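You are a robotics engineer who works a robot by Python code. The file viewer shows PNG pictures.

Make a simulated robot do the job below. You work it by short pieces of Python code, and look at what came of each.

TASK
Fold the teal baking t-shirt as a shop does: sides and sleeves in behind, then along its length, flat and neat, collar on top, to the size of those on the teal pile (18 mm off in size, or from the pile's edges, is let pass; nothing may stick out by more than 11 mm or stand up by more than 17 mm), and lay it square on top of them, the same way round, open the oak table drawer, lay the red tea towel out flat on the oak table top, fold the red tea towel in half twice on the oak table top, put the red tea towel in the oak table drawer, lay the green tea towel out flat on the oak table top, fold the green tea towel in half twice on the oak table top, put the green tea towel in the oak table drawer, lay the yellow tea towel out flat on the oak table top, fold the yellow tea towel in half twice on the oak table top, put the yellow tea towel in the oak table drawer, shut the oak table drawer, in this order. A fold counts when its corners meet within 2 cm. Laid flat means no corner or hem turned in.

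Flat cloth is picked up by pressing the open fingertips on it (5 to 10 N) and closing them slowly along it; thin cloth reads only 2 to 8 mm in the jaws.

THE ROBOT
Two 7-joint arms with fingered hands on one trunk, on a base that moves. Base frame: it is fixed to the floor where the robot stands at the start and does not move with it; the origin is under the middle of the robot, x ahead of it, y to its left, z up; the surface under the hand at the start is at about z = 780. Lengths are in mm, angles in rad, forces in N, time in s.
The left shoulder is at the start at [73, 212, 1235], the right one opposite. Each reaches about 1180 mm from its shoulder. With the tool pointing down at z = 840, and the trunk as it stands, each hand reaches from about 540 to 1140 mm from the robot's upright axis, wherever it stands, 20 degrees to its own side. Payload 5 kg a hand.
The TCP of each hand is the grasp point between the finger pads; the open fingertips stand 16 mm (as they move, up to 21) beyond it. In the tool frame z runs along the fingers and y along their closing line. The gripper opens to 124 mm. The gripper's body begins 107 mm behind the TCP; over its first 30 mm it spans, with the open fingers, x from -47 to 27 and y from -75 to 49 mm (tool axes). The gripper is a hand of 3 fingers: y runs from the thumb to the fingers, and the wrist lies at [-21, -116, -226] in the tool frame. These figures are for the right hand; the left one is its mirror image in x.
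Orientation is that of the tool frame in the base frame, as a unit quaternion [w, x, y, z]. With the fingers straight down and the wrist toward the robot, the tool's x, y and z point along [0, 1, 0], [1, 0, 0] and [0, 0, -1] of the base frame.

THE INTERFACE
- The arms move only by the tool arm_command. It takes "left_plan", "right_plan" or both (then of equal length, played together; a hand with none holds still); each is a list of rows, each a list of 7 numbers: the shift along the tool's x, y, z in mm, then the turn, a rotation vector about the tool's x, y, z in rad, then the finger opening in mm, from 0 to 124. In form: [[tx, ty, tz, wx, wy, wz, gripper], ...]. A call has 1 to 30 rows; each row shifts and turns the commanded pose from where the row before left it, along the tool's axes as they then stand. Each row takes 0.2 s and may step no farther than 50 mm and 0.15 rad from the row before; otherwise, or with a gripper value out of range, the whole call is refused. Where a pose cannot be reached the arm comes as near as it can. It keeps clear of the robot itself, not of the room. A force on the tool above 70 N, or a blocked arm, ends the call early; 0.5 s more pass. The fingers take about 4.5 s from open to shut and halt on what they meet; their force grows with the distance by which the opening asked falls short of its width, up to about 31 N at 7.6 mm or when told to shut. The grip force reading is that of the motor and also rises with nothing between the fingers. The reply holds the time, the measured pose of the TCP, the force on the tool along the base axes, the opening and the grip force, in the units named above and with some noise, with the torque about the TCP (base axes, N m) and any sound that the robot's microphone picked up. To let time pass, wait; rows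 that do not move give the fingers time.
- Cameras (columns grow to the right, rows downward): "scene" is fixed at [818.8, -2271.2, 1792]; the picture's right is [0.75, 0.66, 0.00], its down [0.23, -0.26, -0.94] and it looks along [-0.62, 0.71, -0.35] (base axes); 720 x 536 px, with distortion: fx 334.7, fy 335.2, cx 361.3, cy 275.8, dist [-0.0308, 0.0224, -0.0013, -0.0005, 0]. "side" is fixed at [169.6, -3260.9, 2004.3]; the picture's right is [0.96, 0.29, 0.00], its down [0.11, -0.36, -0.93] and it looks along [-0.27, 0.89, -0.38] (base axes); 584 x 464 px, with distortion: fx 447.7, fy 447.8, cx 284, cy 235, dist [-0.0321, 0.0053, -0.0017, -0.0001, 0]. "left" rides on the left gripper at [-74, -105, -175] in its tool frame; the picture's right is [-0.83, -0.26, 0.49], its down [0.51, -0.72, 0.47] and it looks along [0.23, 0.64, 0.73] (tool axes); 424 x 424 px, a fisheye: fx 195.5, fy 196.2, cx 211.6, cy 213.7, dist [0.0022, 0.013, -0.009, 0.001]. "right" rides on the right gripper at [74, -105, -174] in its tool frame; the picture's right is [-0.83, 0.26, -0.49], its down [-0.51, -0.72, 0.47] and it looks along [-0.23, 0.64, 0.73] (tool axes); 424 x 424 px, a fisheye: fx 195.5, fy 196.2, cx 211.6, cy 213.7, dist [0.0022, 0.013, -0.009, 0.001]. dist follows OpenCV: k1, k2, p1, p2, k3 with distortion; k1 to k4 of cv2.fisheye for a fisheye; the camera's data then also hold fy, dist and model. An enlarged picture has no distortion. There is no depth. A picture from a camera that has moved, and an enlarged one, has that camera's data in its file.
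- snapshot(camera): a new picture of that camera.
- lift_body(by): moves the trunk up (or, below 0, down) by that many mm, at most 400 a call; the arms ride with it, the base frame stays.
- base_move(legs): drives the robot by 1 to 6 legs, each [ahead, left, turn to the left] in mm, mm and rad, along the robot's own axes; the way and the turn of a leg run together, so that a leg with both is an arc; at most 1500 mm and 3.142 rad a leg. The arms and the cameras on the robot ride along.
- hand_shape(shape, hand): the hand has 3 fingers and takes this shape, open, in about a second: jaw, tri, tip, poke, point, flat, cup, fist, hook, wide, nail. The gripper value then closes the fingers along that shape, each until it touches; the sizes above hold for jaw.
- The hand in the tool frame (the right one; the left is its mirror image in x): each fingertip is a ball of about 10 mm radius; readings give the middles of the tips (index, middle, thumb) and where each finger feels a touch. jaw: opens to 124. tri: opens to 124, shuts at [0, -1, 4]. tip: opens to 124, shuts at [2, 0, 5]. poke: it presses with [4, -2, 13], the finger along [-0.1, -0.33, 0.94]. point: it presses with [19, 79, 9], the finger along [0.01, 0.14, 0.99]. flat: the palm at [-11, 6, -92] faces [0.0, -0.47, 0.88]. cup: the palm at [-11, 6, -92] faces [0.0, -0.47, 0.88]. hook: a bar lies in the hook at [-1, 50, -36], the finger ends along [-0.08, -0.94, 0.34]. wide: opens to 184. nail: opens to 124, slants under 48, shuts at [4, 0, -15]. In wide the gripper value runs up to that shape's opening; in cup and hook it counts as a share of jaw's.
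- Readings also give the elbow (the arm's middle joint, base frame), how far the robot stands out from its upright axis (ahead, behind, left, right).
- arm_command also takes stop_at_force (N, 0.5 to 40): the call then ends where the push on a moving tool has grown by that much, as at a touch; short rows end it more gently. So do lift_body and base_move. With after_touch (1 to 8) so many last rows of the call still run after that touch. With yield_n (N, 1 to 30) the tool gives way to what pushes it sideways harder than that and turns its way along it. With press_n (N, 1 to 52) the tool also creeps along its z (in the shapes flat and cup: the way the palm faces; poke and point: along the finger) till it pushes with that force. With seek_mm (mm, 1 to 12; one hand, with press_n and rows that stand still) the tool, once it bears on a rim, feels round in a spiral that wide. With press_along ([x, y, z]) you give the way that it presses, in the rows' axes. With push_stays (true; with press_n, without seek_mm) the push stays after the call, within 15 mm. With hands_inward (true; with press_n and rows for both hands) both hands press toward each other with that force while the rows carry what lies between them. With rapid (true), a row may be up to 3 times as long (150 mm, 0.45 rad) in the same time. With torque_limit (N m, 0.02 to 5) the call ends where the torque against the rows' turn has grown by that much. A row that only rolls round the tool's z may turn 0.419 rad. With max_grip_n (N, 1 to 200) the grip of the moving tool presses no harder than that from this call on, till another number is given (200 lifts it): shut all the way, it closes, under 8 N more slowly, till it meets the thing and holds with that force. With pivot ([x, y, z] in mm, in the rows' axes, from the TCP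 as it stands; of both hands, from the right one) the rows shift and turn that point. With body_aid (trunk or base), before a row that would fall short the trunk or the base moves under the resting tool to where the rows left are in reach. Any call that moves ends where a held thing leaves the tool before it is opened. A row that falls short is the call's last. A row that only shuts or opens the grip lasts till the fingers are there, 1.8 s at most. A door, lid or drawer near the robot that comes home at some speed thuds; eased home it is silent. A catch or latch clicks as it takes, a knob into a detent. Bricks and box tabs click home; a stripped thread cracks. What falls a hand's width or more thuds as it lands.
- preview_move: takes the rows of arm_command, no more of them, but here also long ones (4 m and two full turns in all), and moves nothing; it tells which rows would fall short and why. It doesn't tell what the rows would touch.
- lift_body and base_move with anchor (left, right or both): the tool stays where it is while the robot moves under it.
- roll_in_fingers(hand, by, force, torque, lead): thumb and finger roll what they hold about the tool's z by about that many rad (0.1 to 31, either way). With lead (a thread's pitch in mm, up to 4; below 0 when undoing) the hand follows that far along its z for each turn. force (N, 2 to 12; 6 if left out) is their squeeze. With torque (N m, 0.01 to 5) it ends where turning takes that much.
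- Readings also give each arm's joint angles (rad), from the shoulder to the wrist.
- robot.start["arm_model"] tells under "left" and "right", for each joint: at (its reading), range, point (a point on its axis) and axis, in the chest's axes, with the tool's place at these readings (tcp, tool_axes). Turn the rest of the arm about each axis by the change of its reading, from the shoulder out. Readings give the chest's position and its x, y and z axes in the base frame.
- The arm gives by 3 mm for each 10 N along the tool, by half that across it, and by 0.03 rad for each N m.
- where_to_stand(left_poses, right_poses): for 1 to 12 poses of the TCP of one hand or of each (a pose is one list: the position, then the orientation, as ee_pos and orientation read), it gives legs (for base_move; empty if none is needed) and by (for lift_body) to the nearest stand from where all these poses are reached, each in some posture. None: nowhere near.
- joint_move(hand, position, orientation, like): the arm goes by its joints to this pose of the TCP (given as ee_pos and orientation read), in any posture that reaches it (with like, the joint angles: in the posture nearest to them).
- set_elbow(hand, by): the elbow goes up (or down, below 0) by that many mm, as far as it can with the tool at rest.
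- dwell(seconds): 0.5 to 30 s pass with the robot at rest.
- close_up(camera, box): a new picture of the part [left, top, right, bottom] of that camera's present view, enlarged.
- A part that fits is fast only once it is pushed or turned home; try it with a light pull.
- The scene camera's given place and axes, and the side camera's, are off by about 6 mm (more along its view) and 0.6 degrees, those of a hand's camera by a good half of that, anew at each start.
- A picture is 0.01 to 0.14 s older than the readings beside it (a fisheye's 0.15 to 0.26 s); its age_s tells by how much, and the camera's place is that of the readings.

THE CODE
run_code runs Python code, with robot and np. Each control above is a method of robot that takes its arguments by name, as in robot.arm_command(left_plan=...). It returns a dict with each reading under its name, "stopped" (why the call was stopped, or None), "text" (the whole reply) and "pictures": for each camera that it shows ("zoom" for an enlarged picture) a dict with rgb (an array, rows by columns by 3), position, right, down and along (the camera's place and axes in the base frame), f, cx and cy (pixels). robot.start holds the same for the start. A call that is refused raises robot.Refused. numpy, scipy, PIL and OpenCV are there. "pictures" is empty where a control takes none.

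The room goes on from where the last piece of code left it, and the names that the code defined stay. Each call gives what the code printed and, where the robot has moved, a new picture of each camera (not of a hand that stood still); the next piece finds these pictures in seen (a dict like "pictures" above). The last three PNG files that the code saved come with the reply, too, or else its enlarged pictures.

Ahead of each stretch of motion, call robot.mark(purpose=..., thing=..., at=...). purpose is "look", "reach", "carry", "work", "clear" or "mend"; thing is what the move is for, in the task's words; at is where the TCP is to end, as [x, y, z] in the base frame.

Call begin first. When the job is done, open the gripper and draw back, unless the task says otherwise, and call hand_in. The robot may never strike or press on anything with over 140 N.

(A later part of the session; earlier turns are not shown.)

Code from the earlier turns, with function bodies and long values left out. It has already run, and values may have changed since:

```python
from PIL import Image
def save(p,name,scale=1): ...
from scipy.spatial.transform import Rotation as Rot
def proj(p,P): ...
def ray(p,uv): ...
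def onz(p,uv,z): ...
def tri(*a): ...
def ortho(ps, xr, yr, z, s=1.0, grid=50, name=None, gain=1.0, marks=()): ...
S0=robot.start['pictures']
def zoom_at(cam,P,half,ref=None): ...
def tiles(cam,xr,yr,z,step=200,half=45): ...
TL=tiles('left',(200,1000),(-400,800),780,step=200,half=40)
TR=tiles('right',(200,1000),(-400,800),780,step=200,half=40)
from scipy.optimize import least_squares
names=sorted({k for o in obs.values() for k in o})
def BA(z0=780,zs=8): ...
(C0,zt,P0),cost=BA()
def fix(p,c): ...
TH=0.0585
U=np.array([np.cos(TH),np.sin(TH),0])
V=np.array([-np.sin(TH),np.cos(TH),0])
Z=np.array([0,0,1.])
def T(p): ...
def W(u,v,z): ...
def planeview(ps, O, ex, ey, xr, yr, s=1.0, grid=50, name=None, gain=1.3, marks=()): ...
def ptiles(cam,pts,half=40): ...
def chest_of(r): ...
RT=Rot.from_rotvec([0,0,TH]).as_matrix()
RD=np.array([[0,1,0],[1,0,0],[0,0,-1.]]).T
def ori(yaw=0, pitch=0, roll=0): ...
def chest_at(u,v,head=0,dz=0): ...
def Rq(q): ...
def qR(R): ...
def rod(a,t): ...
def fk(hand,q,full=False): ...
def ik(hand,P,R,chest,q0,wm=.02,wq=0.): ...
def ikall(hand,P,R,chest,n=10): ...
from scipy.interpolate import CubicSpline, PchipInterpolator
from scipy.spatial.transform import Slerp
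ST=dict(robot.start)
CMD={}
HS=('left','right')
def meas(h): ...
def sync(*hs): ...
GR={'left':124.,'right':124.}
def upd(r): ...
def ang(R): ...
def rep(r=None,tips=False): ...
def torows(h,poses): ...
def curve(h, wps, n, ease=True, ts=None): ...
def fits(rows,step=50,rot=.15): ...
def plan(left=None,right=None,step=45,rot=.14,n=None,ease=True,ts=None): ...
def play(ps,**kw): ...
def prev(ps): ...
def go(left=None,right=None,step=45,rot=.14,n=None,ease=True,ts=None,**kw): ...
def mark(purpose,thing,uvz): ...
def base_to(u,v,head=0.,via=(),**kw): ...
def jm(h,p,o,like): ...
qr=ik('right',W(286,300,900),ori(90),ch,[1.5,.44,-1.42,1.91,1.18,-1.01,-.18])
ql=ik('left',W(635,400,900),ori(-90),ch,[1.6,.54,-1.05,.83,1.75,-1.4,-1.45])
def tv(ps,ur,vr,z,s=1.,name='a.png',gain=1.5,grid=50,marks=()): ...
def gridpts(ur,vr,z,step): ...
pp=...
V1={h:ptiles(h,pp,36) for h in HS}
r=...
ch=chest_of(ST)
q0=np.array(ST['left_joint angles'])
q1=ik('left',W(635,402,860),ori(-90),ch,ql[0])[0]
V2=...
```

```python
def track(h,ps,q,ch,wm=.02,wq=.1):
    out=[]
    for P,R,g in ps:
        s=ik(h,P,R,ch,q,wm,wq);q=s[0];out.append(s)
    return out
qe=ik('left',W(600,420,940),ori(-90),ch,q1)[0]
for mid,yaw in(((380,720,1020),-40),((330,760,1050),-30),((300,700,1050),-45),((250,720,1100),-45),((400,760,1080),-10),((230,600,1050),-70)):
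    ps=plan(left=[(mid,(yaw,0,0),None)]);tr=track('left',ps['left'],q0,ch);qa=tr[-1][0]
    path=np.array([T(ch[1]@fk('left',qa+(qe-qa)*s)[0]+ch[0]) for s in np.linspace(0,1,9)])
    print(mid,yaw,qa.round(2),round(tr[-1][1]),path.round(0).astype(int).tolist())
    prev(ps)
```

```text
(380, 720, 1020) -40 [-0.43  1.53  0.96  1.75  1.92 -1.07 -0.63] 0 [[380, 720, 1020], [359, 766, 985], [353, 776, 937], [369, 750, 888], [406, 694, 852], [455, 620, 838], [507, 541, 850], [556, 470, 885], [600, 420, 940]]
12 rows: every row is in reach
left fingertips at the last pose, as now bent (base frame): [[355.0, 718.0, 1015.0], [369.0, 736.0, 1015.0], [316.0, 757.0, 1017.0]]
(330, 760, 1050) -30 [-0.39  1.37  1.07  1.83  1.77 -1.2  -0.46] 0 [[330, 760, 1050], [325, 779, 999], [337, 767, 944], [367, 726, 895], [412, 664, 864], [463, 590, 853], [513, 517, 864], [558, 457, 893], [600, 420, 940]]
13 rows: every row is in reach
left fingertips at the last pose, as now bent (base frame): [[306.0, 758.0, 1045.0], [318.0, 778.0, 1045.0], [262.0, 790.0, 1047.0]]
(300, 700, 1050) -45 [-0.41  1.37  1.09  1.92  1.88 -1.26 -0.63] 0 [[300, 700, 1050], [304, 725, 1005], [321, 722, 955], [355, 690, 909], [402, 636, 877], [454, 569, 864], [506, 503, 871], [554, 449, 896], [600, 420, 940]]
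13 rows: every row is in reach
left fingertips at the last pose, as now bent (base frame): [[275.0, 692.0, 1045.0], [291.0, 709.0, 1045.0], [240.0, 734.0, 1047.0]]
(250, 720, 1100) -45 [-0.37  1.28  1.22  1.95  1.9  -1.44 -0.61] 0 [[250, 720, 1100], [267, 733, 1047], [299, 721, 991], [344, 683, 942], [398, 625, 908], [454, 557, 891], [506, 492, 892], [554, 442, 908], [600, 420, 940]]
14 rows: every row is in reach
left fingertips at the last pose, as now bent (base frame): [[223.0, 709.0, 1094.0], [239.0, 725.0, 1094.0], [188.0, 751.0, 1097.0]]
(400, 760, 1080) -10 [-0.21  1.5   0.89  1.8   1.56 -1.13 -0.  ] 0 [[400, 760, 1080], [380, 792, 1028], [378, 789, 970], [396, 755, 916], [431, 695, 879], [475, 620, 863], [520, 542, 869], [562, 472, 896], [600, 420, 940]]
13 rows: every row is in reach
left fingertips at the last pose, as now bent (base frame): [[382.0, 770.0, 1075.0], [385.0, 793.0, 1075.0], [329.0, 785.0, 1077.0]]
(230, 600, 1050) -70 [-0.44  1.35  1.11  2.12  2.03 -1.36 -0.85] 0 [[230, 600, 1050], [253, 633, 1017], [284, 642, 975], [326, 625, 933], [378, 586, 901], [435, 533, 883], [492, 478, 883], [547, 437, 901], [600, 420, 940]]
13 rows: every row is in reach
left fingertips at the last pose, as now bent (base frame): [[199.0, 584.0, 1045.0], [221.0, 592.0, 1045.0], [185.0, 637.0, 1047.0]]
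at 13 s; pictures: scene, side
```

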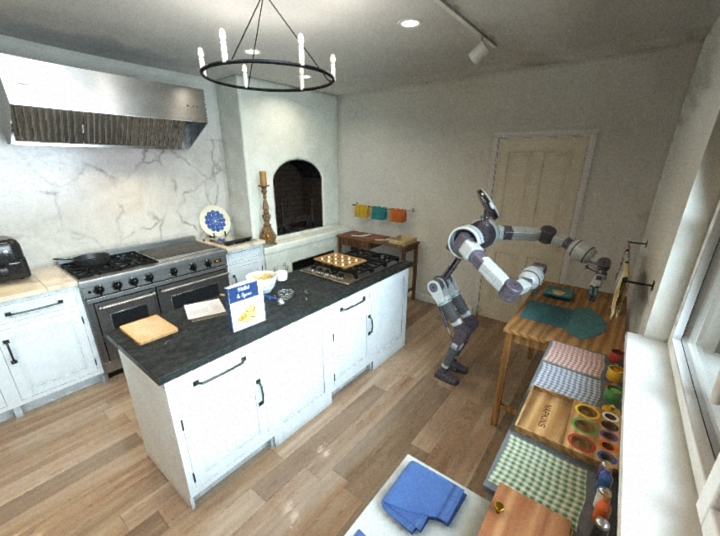

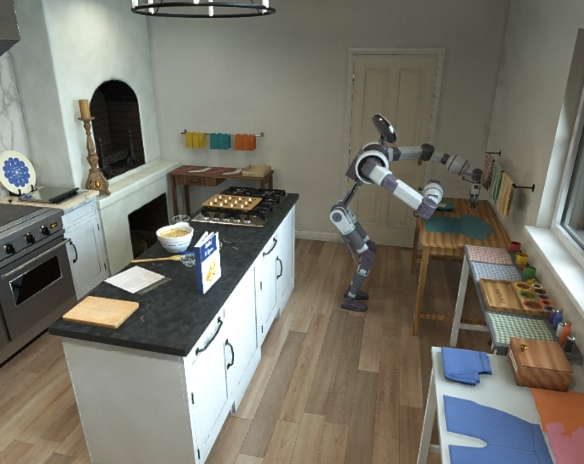

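```python
mark('mend','teal baking t-shirt',(590,430,970))
r=go(left=[((560,470,960),(-80,0,0),None),((320,690,1070),(-50,0,0),None)]);rep(r)
V3={'left':ptiles('left',gridpts((280,520),(440,740),812,100)+gridpts((200,860),(-280,880),780,300),40),'pose':{h:meas(h) for h in HS}}
tv(V3['left'],(200,600),(400,800),812,2,'a.png')
r=jm('left',(590,430,970),(-90,0,0),qe);rep(r)
```

```text
left [ 320.6  689.4 1069.8] [-50.2   0.1  -0.1] open 36.2 gf 0.0 F [-0.2 -0.4  0.1] q [-0.27  1.43  0.96  1.87  1.94 -1.29 -0.69] dcmd [ 0.6 -0.6 -0.2]
right [285.9 304.3 850.6] [90.1  0.1 -0.2] open 33.8 gf 0.0 F [ 0.1 -0.1  0. ] q [ 1.55  0.47 -1.39  2.02  1.21 -1.06 -0.11] dcmd [-0.1 -0.7  0.6]
t: 15.6 | left joints allow a turn about the tool's z of: [2.443, -3.316] | trunk travel left (down, up): [-430.0, 134.0] | robot x, y, heading: [-239.1, 140.8, 0.061] | stands out: [620.0, 260.0, 790.0, 470.0] | chest position: [-183.6, 140.3, 1245.7]
left [589.7 429.2 969.3] [-90.1   0.1  -0.1] open 36.2 gf 0.0 F [-0.3 -0.2 -0.1] q [ 1.74  0.79 -1.12  1.24  1.89 -1.46 -1.18] dcmd [-0.3 -0.8 -0.7]
right [286.1 304.1 850.3] [90.1  0.1 -0.2] open 33.8 gf 0.0 F [-0.  -0.2  0.1] q [ 1.55  0.47 -1.39  2.02  1.21 -1.06 -0.11] dcmd [ 0.1 -0.9  0.3]
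t: 22.8 | trunk travel left (down, up): [-430.0, 134.0] | robot x, y, heading: [-239.1, 140.8, 0.061] | stands out: [890.0, 260.0, 620.0, 470.0] | chest position: [-183.2, 140.0, 1245.3]
at 23 s; pictures: scene, left, side, a.png
```

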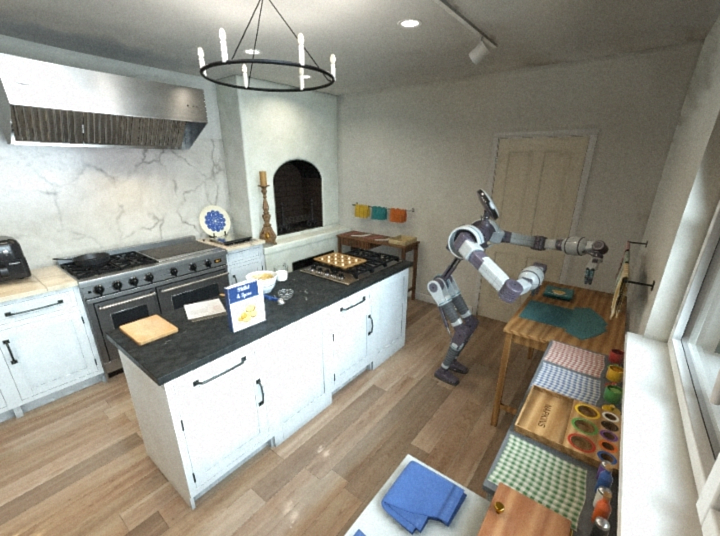

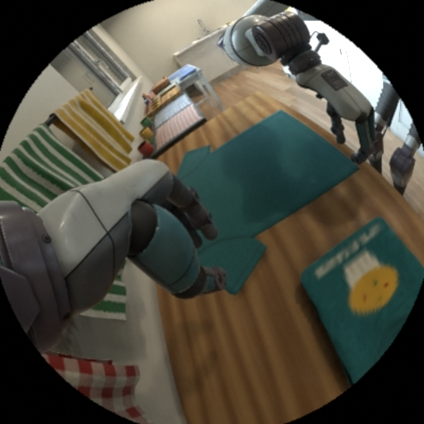

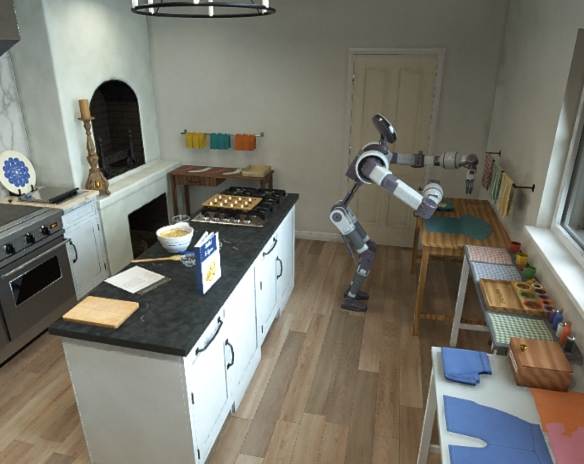

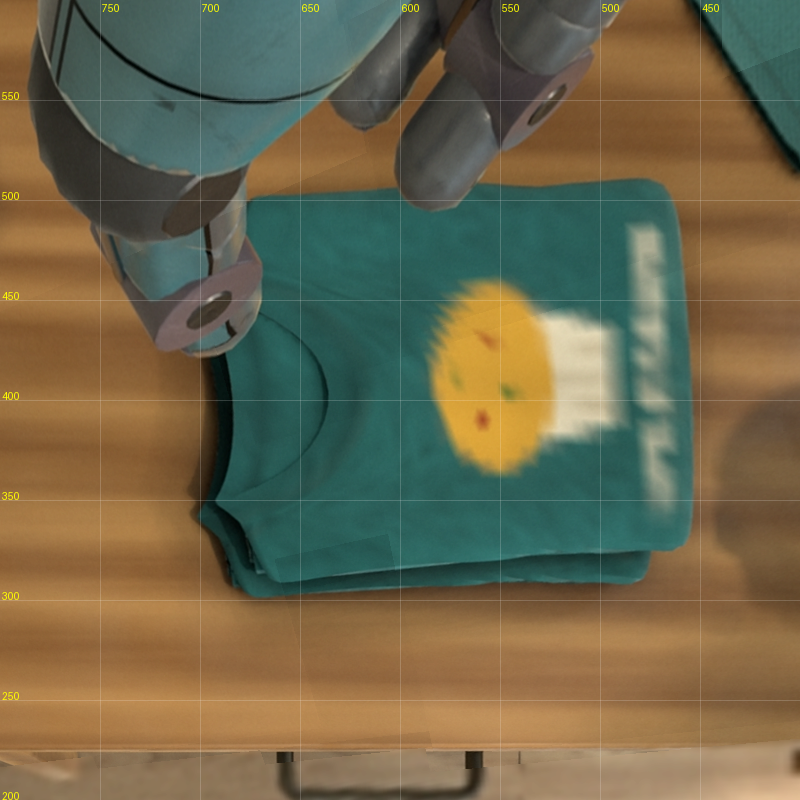

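```python
V4={'left':ptiles('left',gridpts((200,860),(-280,880),780,200),42),'pose':{h:meas(h) for h in HS}}
V0={'left':TL,'right':TR,'pose':{h:(np.array(robot.start[h+'_ee_pos']),Rq(robot.start[h+'_orientation'])) for h in HS}}
poly={n:T(P0[n])[:2] for n in names if n[0] in 'hasc'}
poly['shL']=np.array([712.,298]);poly['shR']=np.array([713.,-8])
edges=[('hL','hR'),('hR','aR'),('aR','slR'),('slR','suR'),('suR','shR'),('shL','suL'),('suL','slL'),('slL','aL'),('aL','hL')]
from scipy.ndimage import map_coordinates,gaussian_filter
def tealness(im):
    f=gaussian_filter(im.astype(float),(1,1,0))+1;return (f[...,1]-f[...,0])/(f[...,1]+f[...,0])
views=[(i,h,Vw) for i,Vw in enumerate((V0,V1,V2,V3,V4)) for h in HS if h in Vw]
EO=[]
for vi,(i,h,Vw) in enumerate(views):
    im=tv(Vw[h],(200,800),(-200,500),781,2,None,1,0);t=tealness(im);cnt=0
    for ei,(a,b) in enumerate(edges):
        A_,B_=poly[a],poly[b];L=np.linalg.norm(B_-A_);d=(B_-A_)/L;nrm=np.array([-d[1],d[0]]);
        if nrm@((A_+B_)/2-np.array([500,144]))<0 and ei not in(2,7): nrm=-nrm
        if ei in(2,7) and nrm[0]>0: nrm=-nrm
        for s in np.arange(18,L-17,14):
            o=np.arange(-22,22.1,.5);Q=A_+d*s+o[:,None]*nrm
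            x=map_coordinates(t,[(800-Q[:,0])*2,(500-Q[:,1])*2],order=1)
            if x[:6].mean()>.2 and x[-6:].mean()<-.12:
                m=(x[:6].mean()+x[-6:].mean())/2;k=np.where((x[:-1]>m)&(x[1:]<=m))[0]
                if len(k)==1: EO.append((vi,ei,W(*Q[k[0]],781)));cnt+=1
    print(i,h,cnt)
PN=sorted({n for e in edges for n in e})
def calib(z0=780.5,zs=3):
    nv=len(views)
    def un(x): return {h:x[6*k:6*k+6] for k,h in enumerate(HS)},x[12:12+6*nv].reshape(nv,6),x[12+6*nv],{n:x[13+6*nv+2*k:15+6*nv+2*k] for k,n in enumerate(PN)}
    E=[[(ei,P) for v,ei,P in EO if v==vi] for vi in range(nv)]
    def res(x):
        HE,AE,z,PP=un(x);r=[[(z-z0)/zs]]
        for h in HS: r+=[HE[h][:3]/3,HE[h][3:]/np.radians(.35)]
        for vi,(i,h,Vw) in enumerate(views):
            r+=[AE[vi,:3]/2,AE[vi,3:]/np.radians(.15)]
            if not E[vi]: continue
            Rt=Vw['pose'][h][1];o=Vw[h][0]['position'];P=np.array([p for _,p in E[vi]])
            D=Rot.from_rotvec(Rt@HE[h][3:]+AE[vi,3:]).apply(P-o);o2=o+Rt@HE[h][:3]+AE[vi,:3]
            Q=o2+D*((z-o2[2])/D[:,2])[:,None];Q=np.c_[Q@U,Q@V]
            A_=np.array([PP[edges[e][0]] for e,_ in E[vi]]);B_=np.array([PP[edges[e][1]] for e,_ in E[vi]]);d=B_-A_;d/=np.linalg.norm(d,axis=1)[:,None]
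            r.append(((Q-A_)[:,0]*d[:,1]-(Q-A_)[:,1]*d[:,0])/2.)
        for n in PN: r.append((PP[n]-poly[n])/15)
        return np.concatenate(r)
    x=np.zeros(13+6*nv+2*len(PN));x[12+6*nv]=z0;x[13+6*nv:]=np.concatenate([poly[n] for n in PN])
    s=least_squares(res,x,x_scale='jac',loss='soft_l1');return un(s.x),s.cost
(HE,AE,zc,PP),c=calib();print(c,zc)
for h in HS: print(h,HE[h][:3].round(1),np.degrees(HE[h][3:]).round(2))
for (i,h,_),a in zip(views,AE): print(i,h,a[:3].round(1),np.degrees(a[3:]).round(2))
print({n:p.round(1).tolist() for n,p in PP.items()})
```

```text
0 left 87
0 right 93
1 left 61
1 right 72
2 left 35
2 right 27
3 left 35
4 left 41
39.80682044126579 779.6386276470652
left [-0.5 -3.5 -5. ] [-0.34 -0.1   0.05]
right [0.6 7.3 2.1] [0.29 0.02 0.01]
0 left [-0.2 -0.7 -0.5] [-0.16 -0.02 -0.11]
0 right [-0.8 -0.1 -2.9] [0.   0.02 0.01]
1 left [-0.6 -1.4  0.9] [-0.22 -0.02 -0.13]
1 right [ 0.2 -1.7  0.7] [-0.03  0.07 -0.1 ]
2 left [ 1.3  3.1 -0.1] [ 0.02 -0.19  0.38]
2 right [-4.   3.8  0.2] [0.05 0.03 0.08]
3 left [ 2.1 -2.4  0.5] [ 0.02 -0.08  0.07]
4 left [0.3 0.7 0.4] [ 0.01 -0.03 -0.02]
{'aL': [556.8, 330.0], 'aR': [557.8, -32.6], 'hL': [265.3, 328.7], 'hR': [266.0, -34.0], 'shL': [721.6, 302.9], 'shR': [719.4, -11.6], 'slL': [548.3, 370.3], 'slR': [545.7, -72.7], 'suL': [646.8, 432.5], 'suR': [646.2, -135.1]}
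at 23 s; pictures: 300_zoom.png, 301_zoom.png, 302_zoom.png
```

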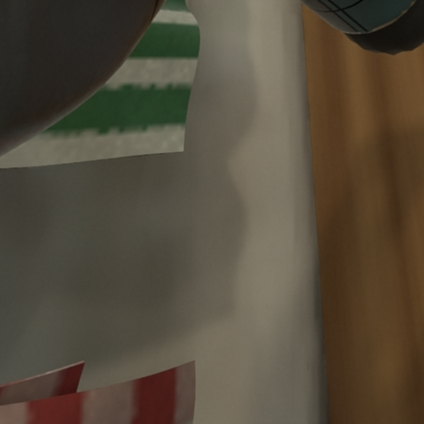

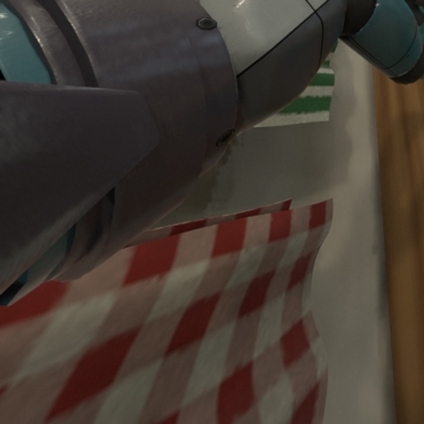

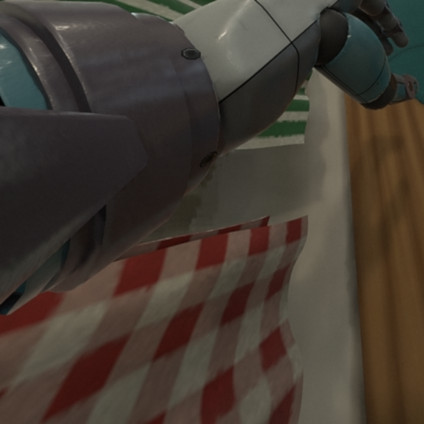

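```python
def hfix(p,h,Rt):
    q=dict(p);R=Rot.from_rotvec(Rt@HE[h][3:]);q['position']=np.asarray(p['position'])+Rt@HE[h][:3]
    for k in('right','down','along'): q[k]=R.apply(np.array(p[k]))
    return q
def look(cam,pts,half=42):
    ps=ptiles(cam,pts,half)
    return [hfix(p,cam,meas(cam)[1]) for p in ps] if cam in HS else [fix(p,cam) for p in ps]
def tipzoom(h,half=45,off=(0,0,5)):
    p,R=meas(h);return zoom_at(h,p+R@np.array(off),half)
def side_by(ims,name,scale=1.5,gain=1.5):
    ims=[i['rgb'] if isinstance(i,dict) else i for i in ims];H=max(i.shape[0] for i in ims)
    a=np.hstack([np.pad(i,((0,H-i.shape[0]),(0,0),(0,0))) for i in ims]);save(np.clip(a*float(gain),0,255).astype(np.uint8),name,scale)
mark('reach','teal baking t-shirt',(639,401,795))
r=go(left=[((636,403,850),None,None),((639,401,803),(-90,0,0),36)],right=[((287,306,825),None,None),((287,306,803),(90,0,0),36)],n=8,ts=[0,2,3])
r=go(left=[(None,None,None)],right=[(None,None,None)],n=5,press_n=6);rep(r,True)
side_by([tipzoom('left'),tipzoom('right')],'a.png')
```

```text
left [639.  400.9 790.7] [-90.1   0.1  -0. ] open 36.2 gf 0.1 F [-0.3 -0.3  0.1] q [ 1.62  0.58 -1.16  0.89  1.83 -1.34 -1.43] dcmd [0. 0. 0.]
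    tips [[-8.2, 27.4, 5.0], [14.4, 27.8, 4.7], [0.2, -28.5, 4.1]] [[630.8, 373.5, 785.8], [653.4, 373.1, 786.1], [639.3, 429.4, 786.5]]
right [287.  305.2 798.1] [90.2 -0.2 -0.3] open 34.7 gf 0.1 F [ 0.2 -0.9  6.4] q [ 1.49  0.46 -1.42  1.97  1.15 -1.02 -0.15] dcmd [0. 0. 0.]
    tips [[7.5, 26.8, 6.0], [-15.5, 27.8, 5.2], [-0.1, -29.1, 3.6]] [[279.5, 332.0, 791.9], [302.5, 333.1, 792.9], [287.3, 276.1, 794.6]]
t: 26.3 | left_mean force: [-0.12, -0.29, 0.09] | right_mean force: [-0.05, -0.33, 3.35] | left joints allow a turn about the tool's z of: [0.698, -4.189] | right joints allow a turn about the tool's z of: [1.745, -3.142] | trunk travel left (down, up): [-430.0, 134.0] | robot x, y, heading: [-239.1, 140.8, 0.061] | stands out: [940.0, 260.0, 530.0, 470.0] | chest position: [-183.6, 139.9, 1244.4]
at 26 s; pictures: scene, right, left, side, a.png
```

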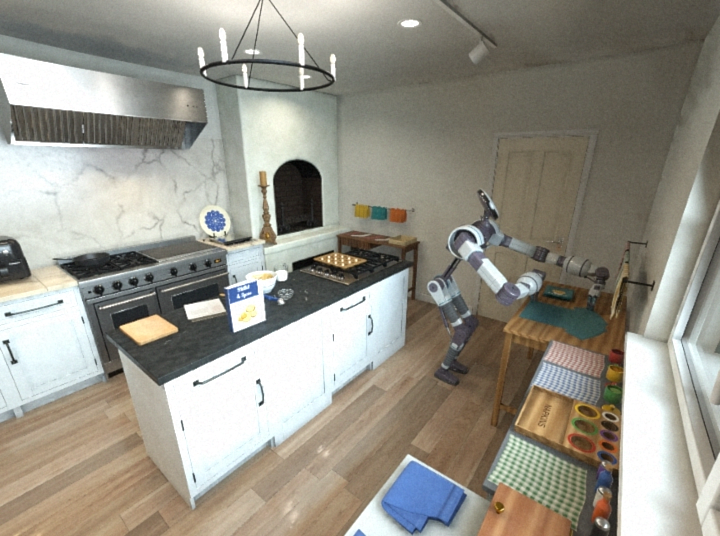

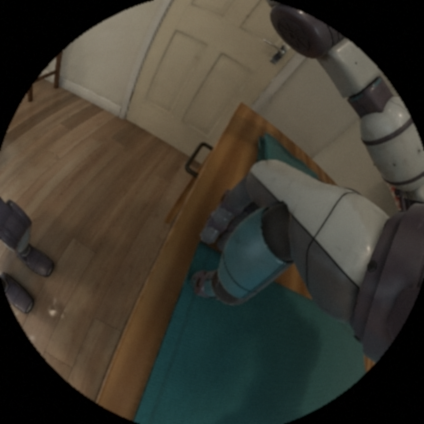

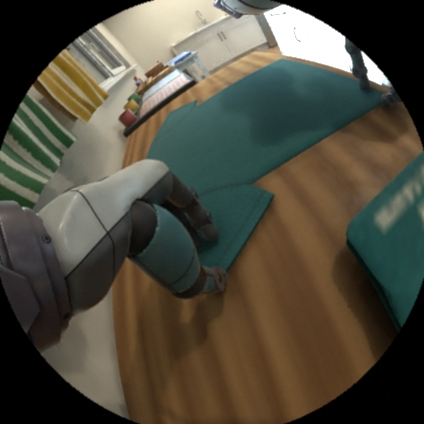

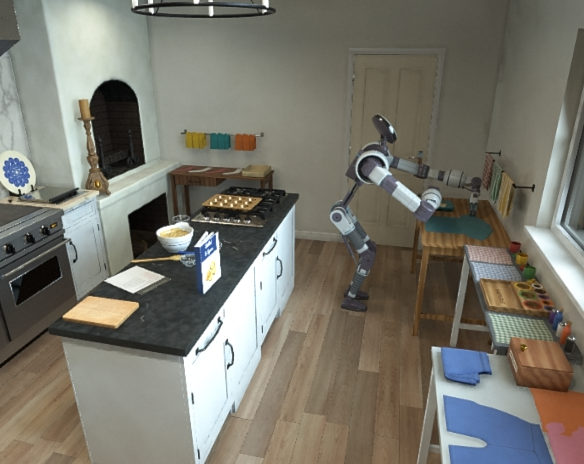

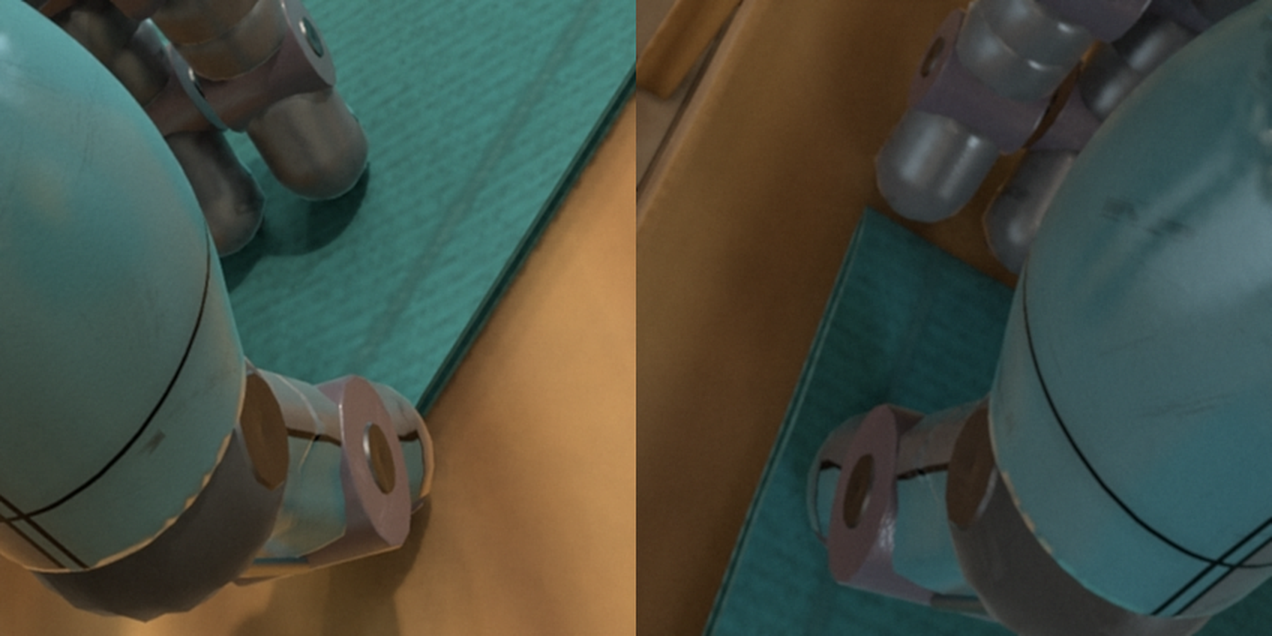

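```python
def pinch(hs,to,force=6,dg=4,pre=0,post=2,**kw):
    # hs: {hand: share of the closing that the tool shifts along its y (+.5 keeps the fingers still, -.5 the thumb)}
    n=max(int(np.ceil((GR[h]-to)/dg)) for h in hs);a={}
    for h,k in hs.items():
        g=np.linspace(GR[h],to,n+1);rows=[[0,0,0,0,0,0,float(g[0])]]*pre
        rows+=[[0,float(k*(g[i]-g[i+1])),0,0,0,0,float(g[i+1])] for i in range(n)]+[[0,0,0,0,0,0,float(to)]]*post
        a[h+'_plan']=rows;GR[h]=to
    r=upd(robot.arm_command(**a,press_n=force,**kw));sync(*hs);return r
mark('reach','teal baking t-shirt',(639,401,788))
r=go(left=[(None,None,None)],n=5,press_n=6);rep(r,True)
mark('work','teal baking t-shirt',(639,385,788))
r=pinch({'left':.5,'right':-.5},16,6,pre=2,post=1);rep(r,True)
side_by([tipzoom('left'),tipzoom('right')],'a.png')
```

```text
left [638.6 400.5 788.7] [-90.1   0.5   0.1] open 35.7 gf 0.0 F [-0.5  0.1  6.5] q [ 1.61  0.58 -1.15  0.89  1.83 -1.34 -1.43] dcmd [0. 0. 0.]
    tips [[-8.2, 27.4, 5.0], [15.1, 27.1, 5.8], [0.2, -28.5, 4.1]] [[630.4, 373.1, 783.9], [653.7, 373.4, 783.1], [638.9, 429.0, 784.4]]
right [286.9 305.  798.1] [90.2 -0.2 -0.3] open 35.5 gf 0.0 F [ 0.8 -0.8  5.9] q [ 1.49  0.46 -1.42  1.97  1.15 -1.02 -0.15] dcmd [-0.1 -0.2  0. ]
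    tips [[7.5, 26.8, 6.0], [-15.5, 27.8, 5.2], [-0.1, -29.1, 3.6]] [[279.4, 331.8, 791.9], [302.4, 332.9, 792.9], [287.1, 275.9, 794.6]]
t: 27.7 | left_mean force: [-0.3, 0.06, 4.74] | left_touch: [-, -, [-5.1, -32.6, 15.9]] | right_mean force: [0.68, -0.65, 5.86] | left joints allow a turn about the tool's z of: [0.698, -4.189] | trunk travel left (down, up): [-430.0, 134.0] | robot x, y, heading: [-239.1, 140.8, 0.061] | stands out: [940.0, 260.0, 530.0, 470.0] | chest position: [-184.3, 139.7, 1244.2]
left [639.  389.8 787.6] [-90.1   0.2   0.1] open 11.0 gf 3.4 F [ 0.8 -1.   7.3] q [ 1.61  0.57 -1.15  0.9   1.83 -1.33 -1.42] dcmd [0. 0. 0.]
    tips [[-8.3, 11.0, 3.2], [14.6, 13.7, 2.9], [-0.1, -9.0, 1.2]] [[630.7, 378.8, 784.4], [653.6, 376.1, 784.8], [638.9, 398.8, 786.4]]
right [285.6 296.  795.9] [90.2  0.3 -0.2] open 10.1 gf 5.8 F [-1.1  0.2  9.2] q [ 1.48  0.49 -1.42  1.98  1.16 -1.   -0.17] dcmd [0. 0. 0.]
    tips [[8.4, 10.5, 3.3], [-15.4, 13.4, 3.5], [0.2, -6.3, 0.1]] [[277.2, 306.5, 792.6], [301.0, 309.5, 792.5], [285.4, 289.7, 795.8]]
t: 29.8 | right_touch: [[13.7, 11.2, 14.4], -, -] | left joints allow a turn about the tool's z of: [0.698, -4.189] | right joints allow a turn about the tool's z of: [1.745, -3.142] | trunk travel left (down, up): [-430.0, 134.0] | robot x, y, heading: [-239.1, 140.8, 0.061] | stands out: [940.0, 260.0, 530.0, 480.0] | chest position: [-184.7, 139.3, 1244.3]
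at 30 s; pictures: scene, right, left, side, a.png
```

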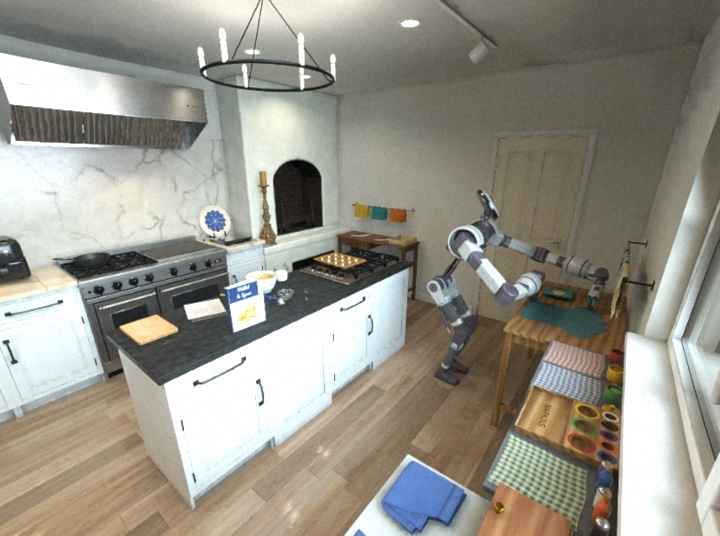

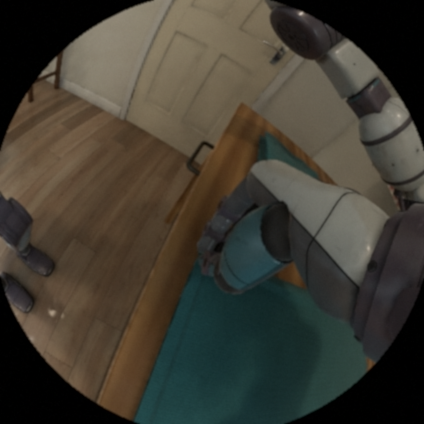

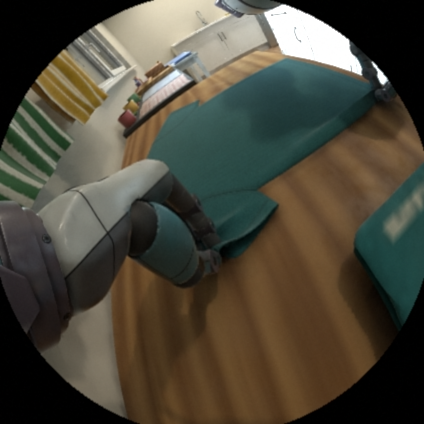

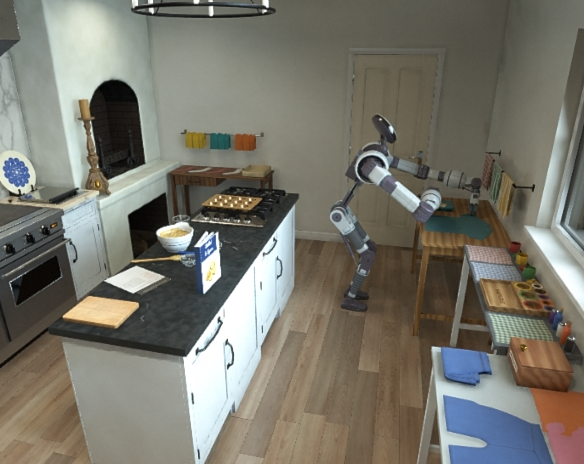

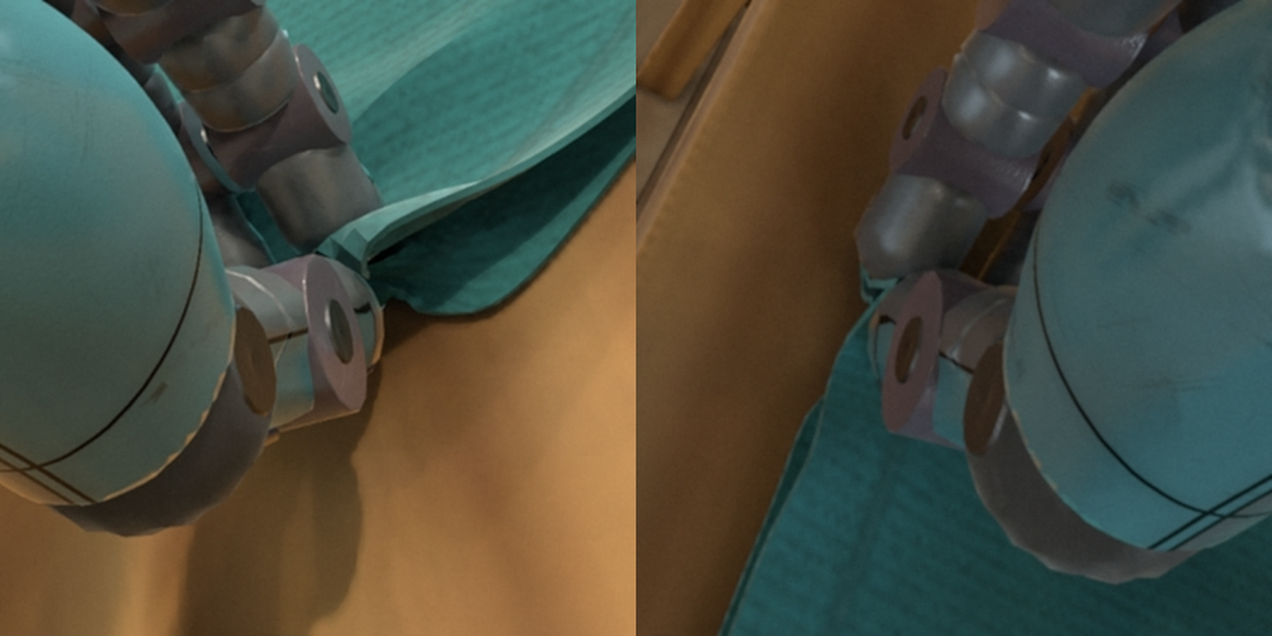

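```python
r=pinch({'left':0,'right':0},0,5,dg=6,post=2);rep(r,True)
mark('work','teal baking t-shirt',(639,378,830))
r=go(left=[((639,378,830),(-90,0,0),0)],right=[((286,288,826),(90,0,0),0)],n=5);rep(r,True)
side_by([tipzoom('left',60,(0,0,25)),tipzoom('right',60,(0,0,25))],'a.png')
def ext(P,name='b.png',h1=30,h2=36,scale=1.2):
    a=zoom_at('scene',W(*P)+np.array([25,-60,0]),h1,S0['scene']);b=zoom_at('side',W(*P),h2,S0['side']);side_by([a,b],name,scale,1.4);return fix(a,'scene'),fix(b,'side')
ext((480,250,800),h1=55,h2=50);
```

```text
left [639.8 390.4 788.4] [-90.1   0.2   0.1] open 2.6 gf 31.2 F [ 1.  -0.6  4.7] q [ 1.61  0.57 -1.15  0.9   1.82 -1.33 -1.42] dcmd [0. 0. 0.]
    tips [[-10.0, 9.6, 4.7], [14.8, 6.8, 1.9], [0.2, -6.5, 1.7]] [[629.8, 380.8, 783.7], [654.6, 383.5, 786.6], [640.0, 396.9, 786.7]]
right [286.6 295.8 796.8] [90.1  0.2 -0.2] open 1.9 gf 31.0 F [-0.4 -0.3  3.4] q [ 1.48  0.48 -1.42  1.98  1.16 -1.01 -0.17] dcmd [0. 0. 0.]
    tips [[4.6, 10.4, 3.9], [-16.4, 8.7, 2.9], [-2.9, -5.5, 1.3]] [[282.0, 306.2, 792.9], [303.0, 304.5, 794.0], [289.5, 290.3, 795.5]]
t: 31.8 | left_mean force: [0.16, -0.43, 5.65] | right_mean force: [-0.22, -0.18, 5.73] | right_touch: [[7.3, 11.0, 16.1], -, -] | left joints allow a turn about the tool's z of: [0.698, -4.189] | right joints allow a turn about the tool's z of: [1.745, -3.142] | trunk travel left (down, up): [-430.0, 134.0] | robot x, y, heading: [-239.1, 140.8, 0.061] | stands out: [940.0, 260.0, 530.0, 480.0] | chest position: [-183.9, 139.8, 1244.2]
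left [638.6 378.2 826.1] [-89.9  -0.2   0. ] open 2.2 gf 30.9 F [ 0.1 -0.4 -0.3] q [ 1.64  0.59 -1.14  0.98  1.8  -1.35 -1.33] dcmd [-0.4  0.2 -3.9]
    tips [[-10.3, 9.8, 3.7], [14.8, 6.8, 1.9], [0.2, -5.1, 2.6]] [[628.3, 368.4, 822.4], [653.4, 371.4, 824.2], [638.8, 383.3, 823.5]]
right [286.6 287.6 824. ] [90.2 -0.2  0.2] open 1.9 gf 30.9 F [ 0.2 -0.  -0.2] q [ 1.51  0.5  -1.39  2.01  1.2  -1.04 -0.15] dcmd [ 0.6 -0.4 -2. ]
    tips [[4.6, 10.4, 3.9], [-16.4, 8.7, 2.9], [-2.9, -5.5, 1.3]] [[282.0, 298.0, 820.1], [303.0, 296.4, 821.0], [289.5, 282.1, 822.7]]
t: 33.2 | left joints allow a turn about the tool's z of: [0.873, -4.189] | right joints allow a turn about the tool's z of: [1.745, -3.142] | trunk travel left (down, up): [-430.0, 134.0] | robot x, y, heading: [-239.1, 140.8, 0.061] | stands out: [940.0, 260.0, 540.0, 490.0] | chest position: [-183.1, 140.3, 1244.3]
at 33 s; pictures: scene, right, left, side, a.png, b.png
```

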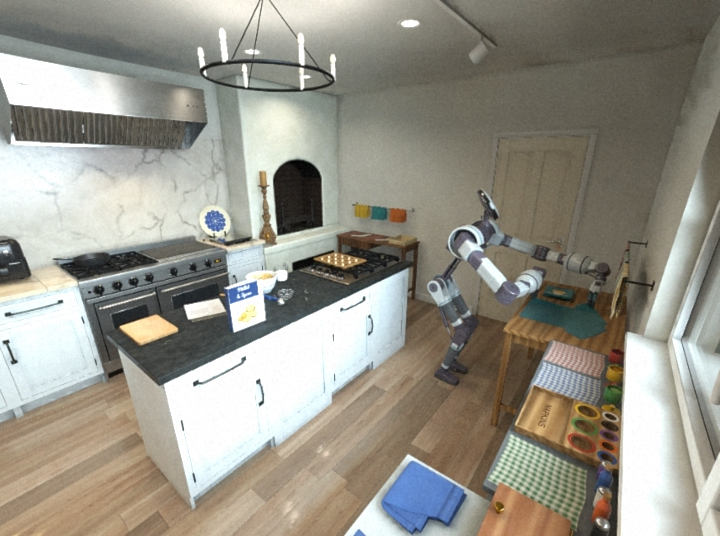

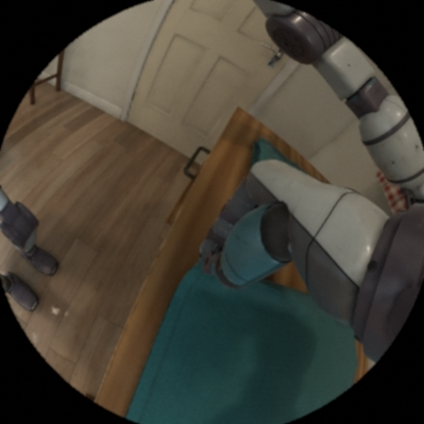

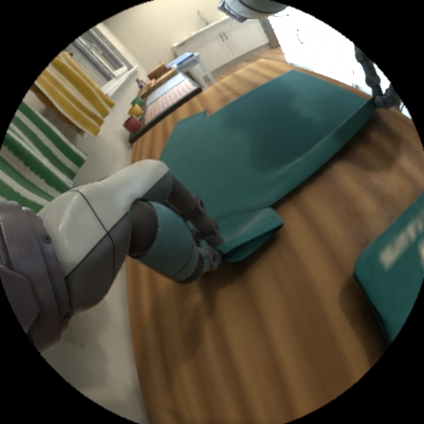

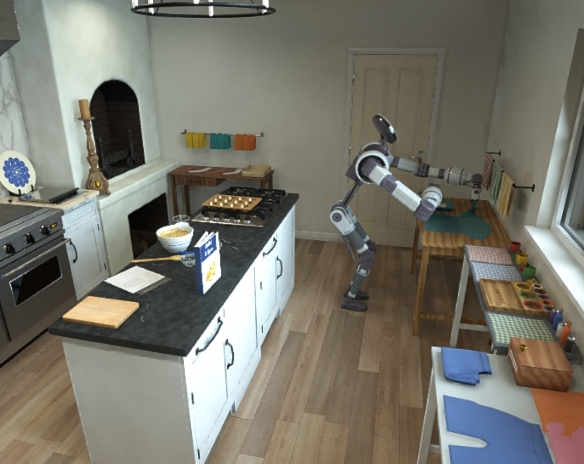

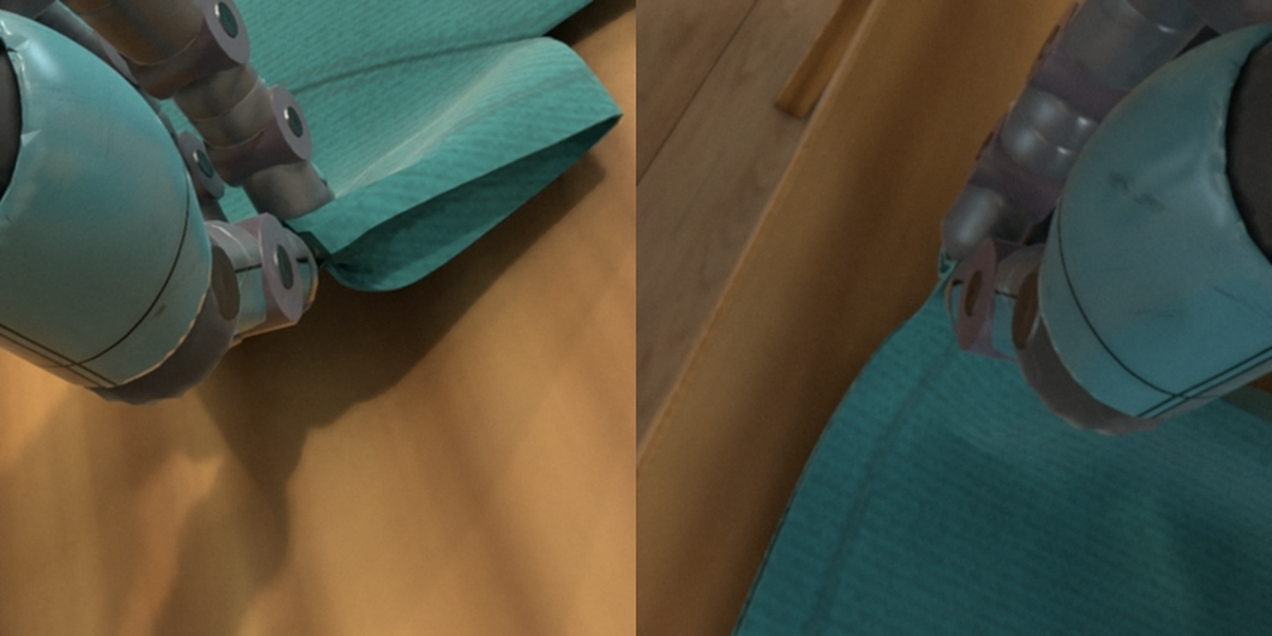

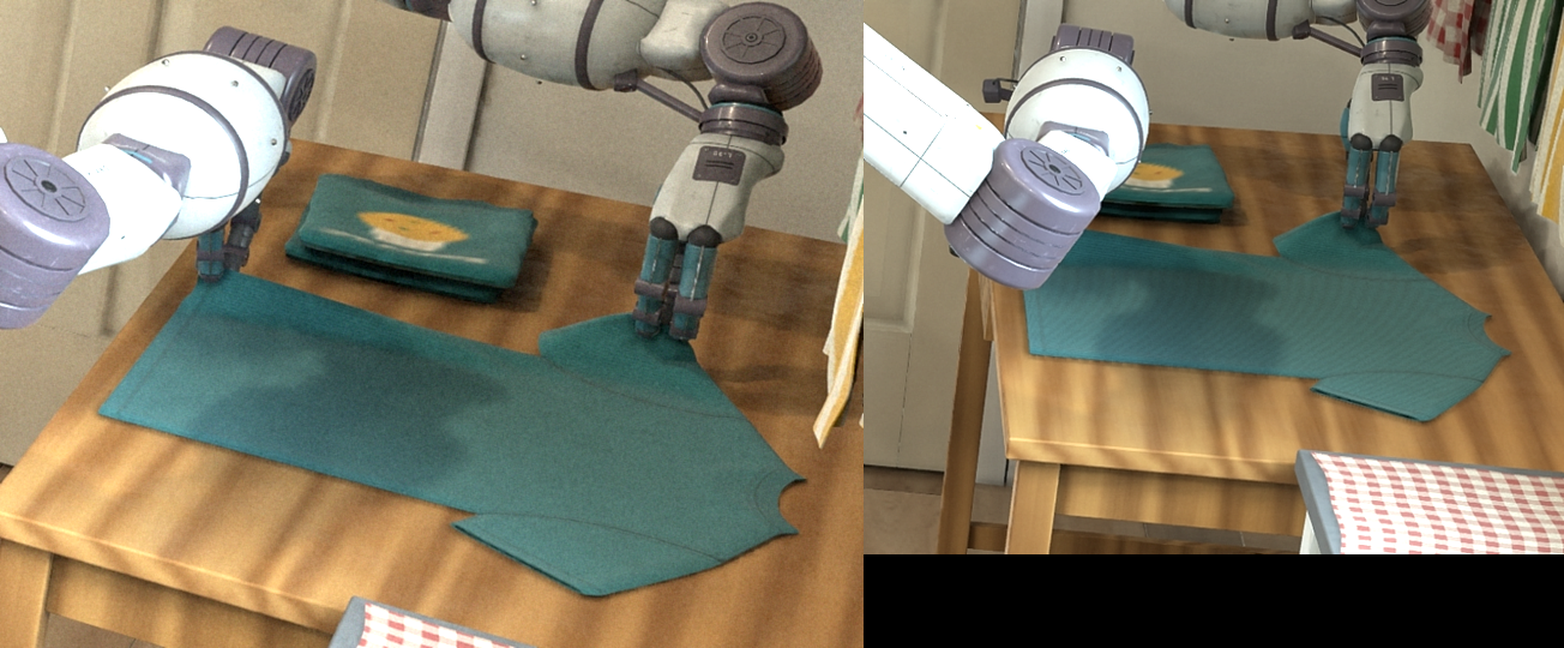

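```python
ps=plan(left=[((639,335,878),(-90,-5,0),0),((639,244,912),(-90,-15,0),0),((639,160,878),(-90,-25,0),0),((639,116,815),(-90,-35,0),0)],
        right=[((286,268,838),(90,8,0),0),((286,240,843),(90,20,0),0),((286,214,833),(90,30,0),0),((286,200,815),(90,38,0),0)],n=18,ts=[0,1,2.2,3.4,4.4])
prev(ps)
mark('work','teal baking t-shirt',(639,116,815))
r=play(ps);rep(r,True)
side_by([tipzoom('left',70,(0,0,25)),tipzoom('right',70,(0,0,25))],'a.png')
ext((480,200,800),h1=55,h2=50)
LL=look('left',gridpts((240,800),(0,340),785,140));LR=look('right',gridpts((240,800),(0,340),785,140))
side_by([np.array(Image.open(n)) for n,_ in [('c.png',tv(LL,(220,800),(-150,400),786,1.3,'c.png')),('d.png',tv(LR,(220,800),(-150,400),786,1.3,'d.png'))]],'c.png',1,1)
```

```text
18 rows: every row is in reach
left fingertips at the last pose, as now bent (base frame): [[620.0, 148.0, 802.0], [646.0, 150.0, 805.0], [631.0, 159.0, 812.0]]
right fingertips at the last pose, as now bent (base frame): [[270.0, 226.0, 816.0], [290.0, 226.0, 816.0], [277.0, 213.0, 809.0]]
left [638.8 116.2 810.5] [-89.9 -35.4  -0.1] open 1.8 gf 31.2 F [-0.4  0.1  0.2] q [ 1.81  0.03 -1.49  0.75  1.38 -1.43 -0.85] dcmd [-0.2  0.2 -4.5]
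    tips [[-11.6, 9.8, 3.7], [14.8, 6.8, 1.9], [0.3, -5.2, 1.4]] [[627.2, 110.3, 801.8], [653.6, 111.8, 805.0], [639.1, 121.2, 812.4]]
right [286.6 200.4 812.6] [89.7 37.7  0.7] open 0.3 gf 30.9 F [0.2 0.1 0.2] q [ 1.06  0.81 -1.07  1.99  2.   -0.61 -1.2 ] dcmd [ 0.6  0.4 -2.4]
    tips [[5.5, 8.6, 3.9], [-15.1, 9.8, 4.0], [-3.7, -5.0, 1.1]] [[281.1, 209.6, 814.8], [301.7, 210.6, 815.3], [290.3, 197.1, 808.6]]
t: 37.4 | left joints allow a turn about the tool's z of: [0.349, -2.793] | right joints allow a turn about the tool's z of: [0.349, -4.363] | trunk travel left (down, up): [-430.0, 134.0] | robot x, y, heading: [-239.1, 140.8, 0.061] | stands out: [950.0, 260.0, 280.0, 630.0] | chest position: [-183.3, 140.5, 1244.8]
at 38 s; pictures: scene, right, left, side, b.png, d.png, c.png
```

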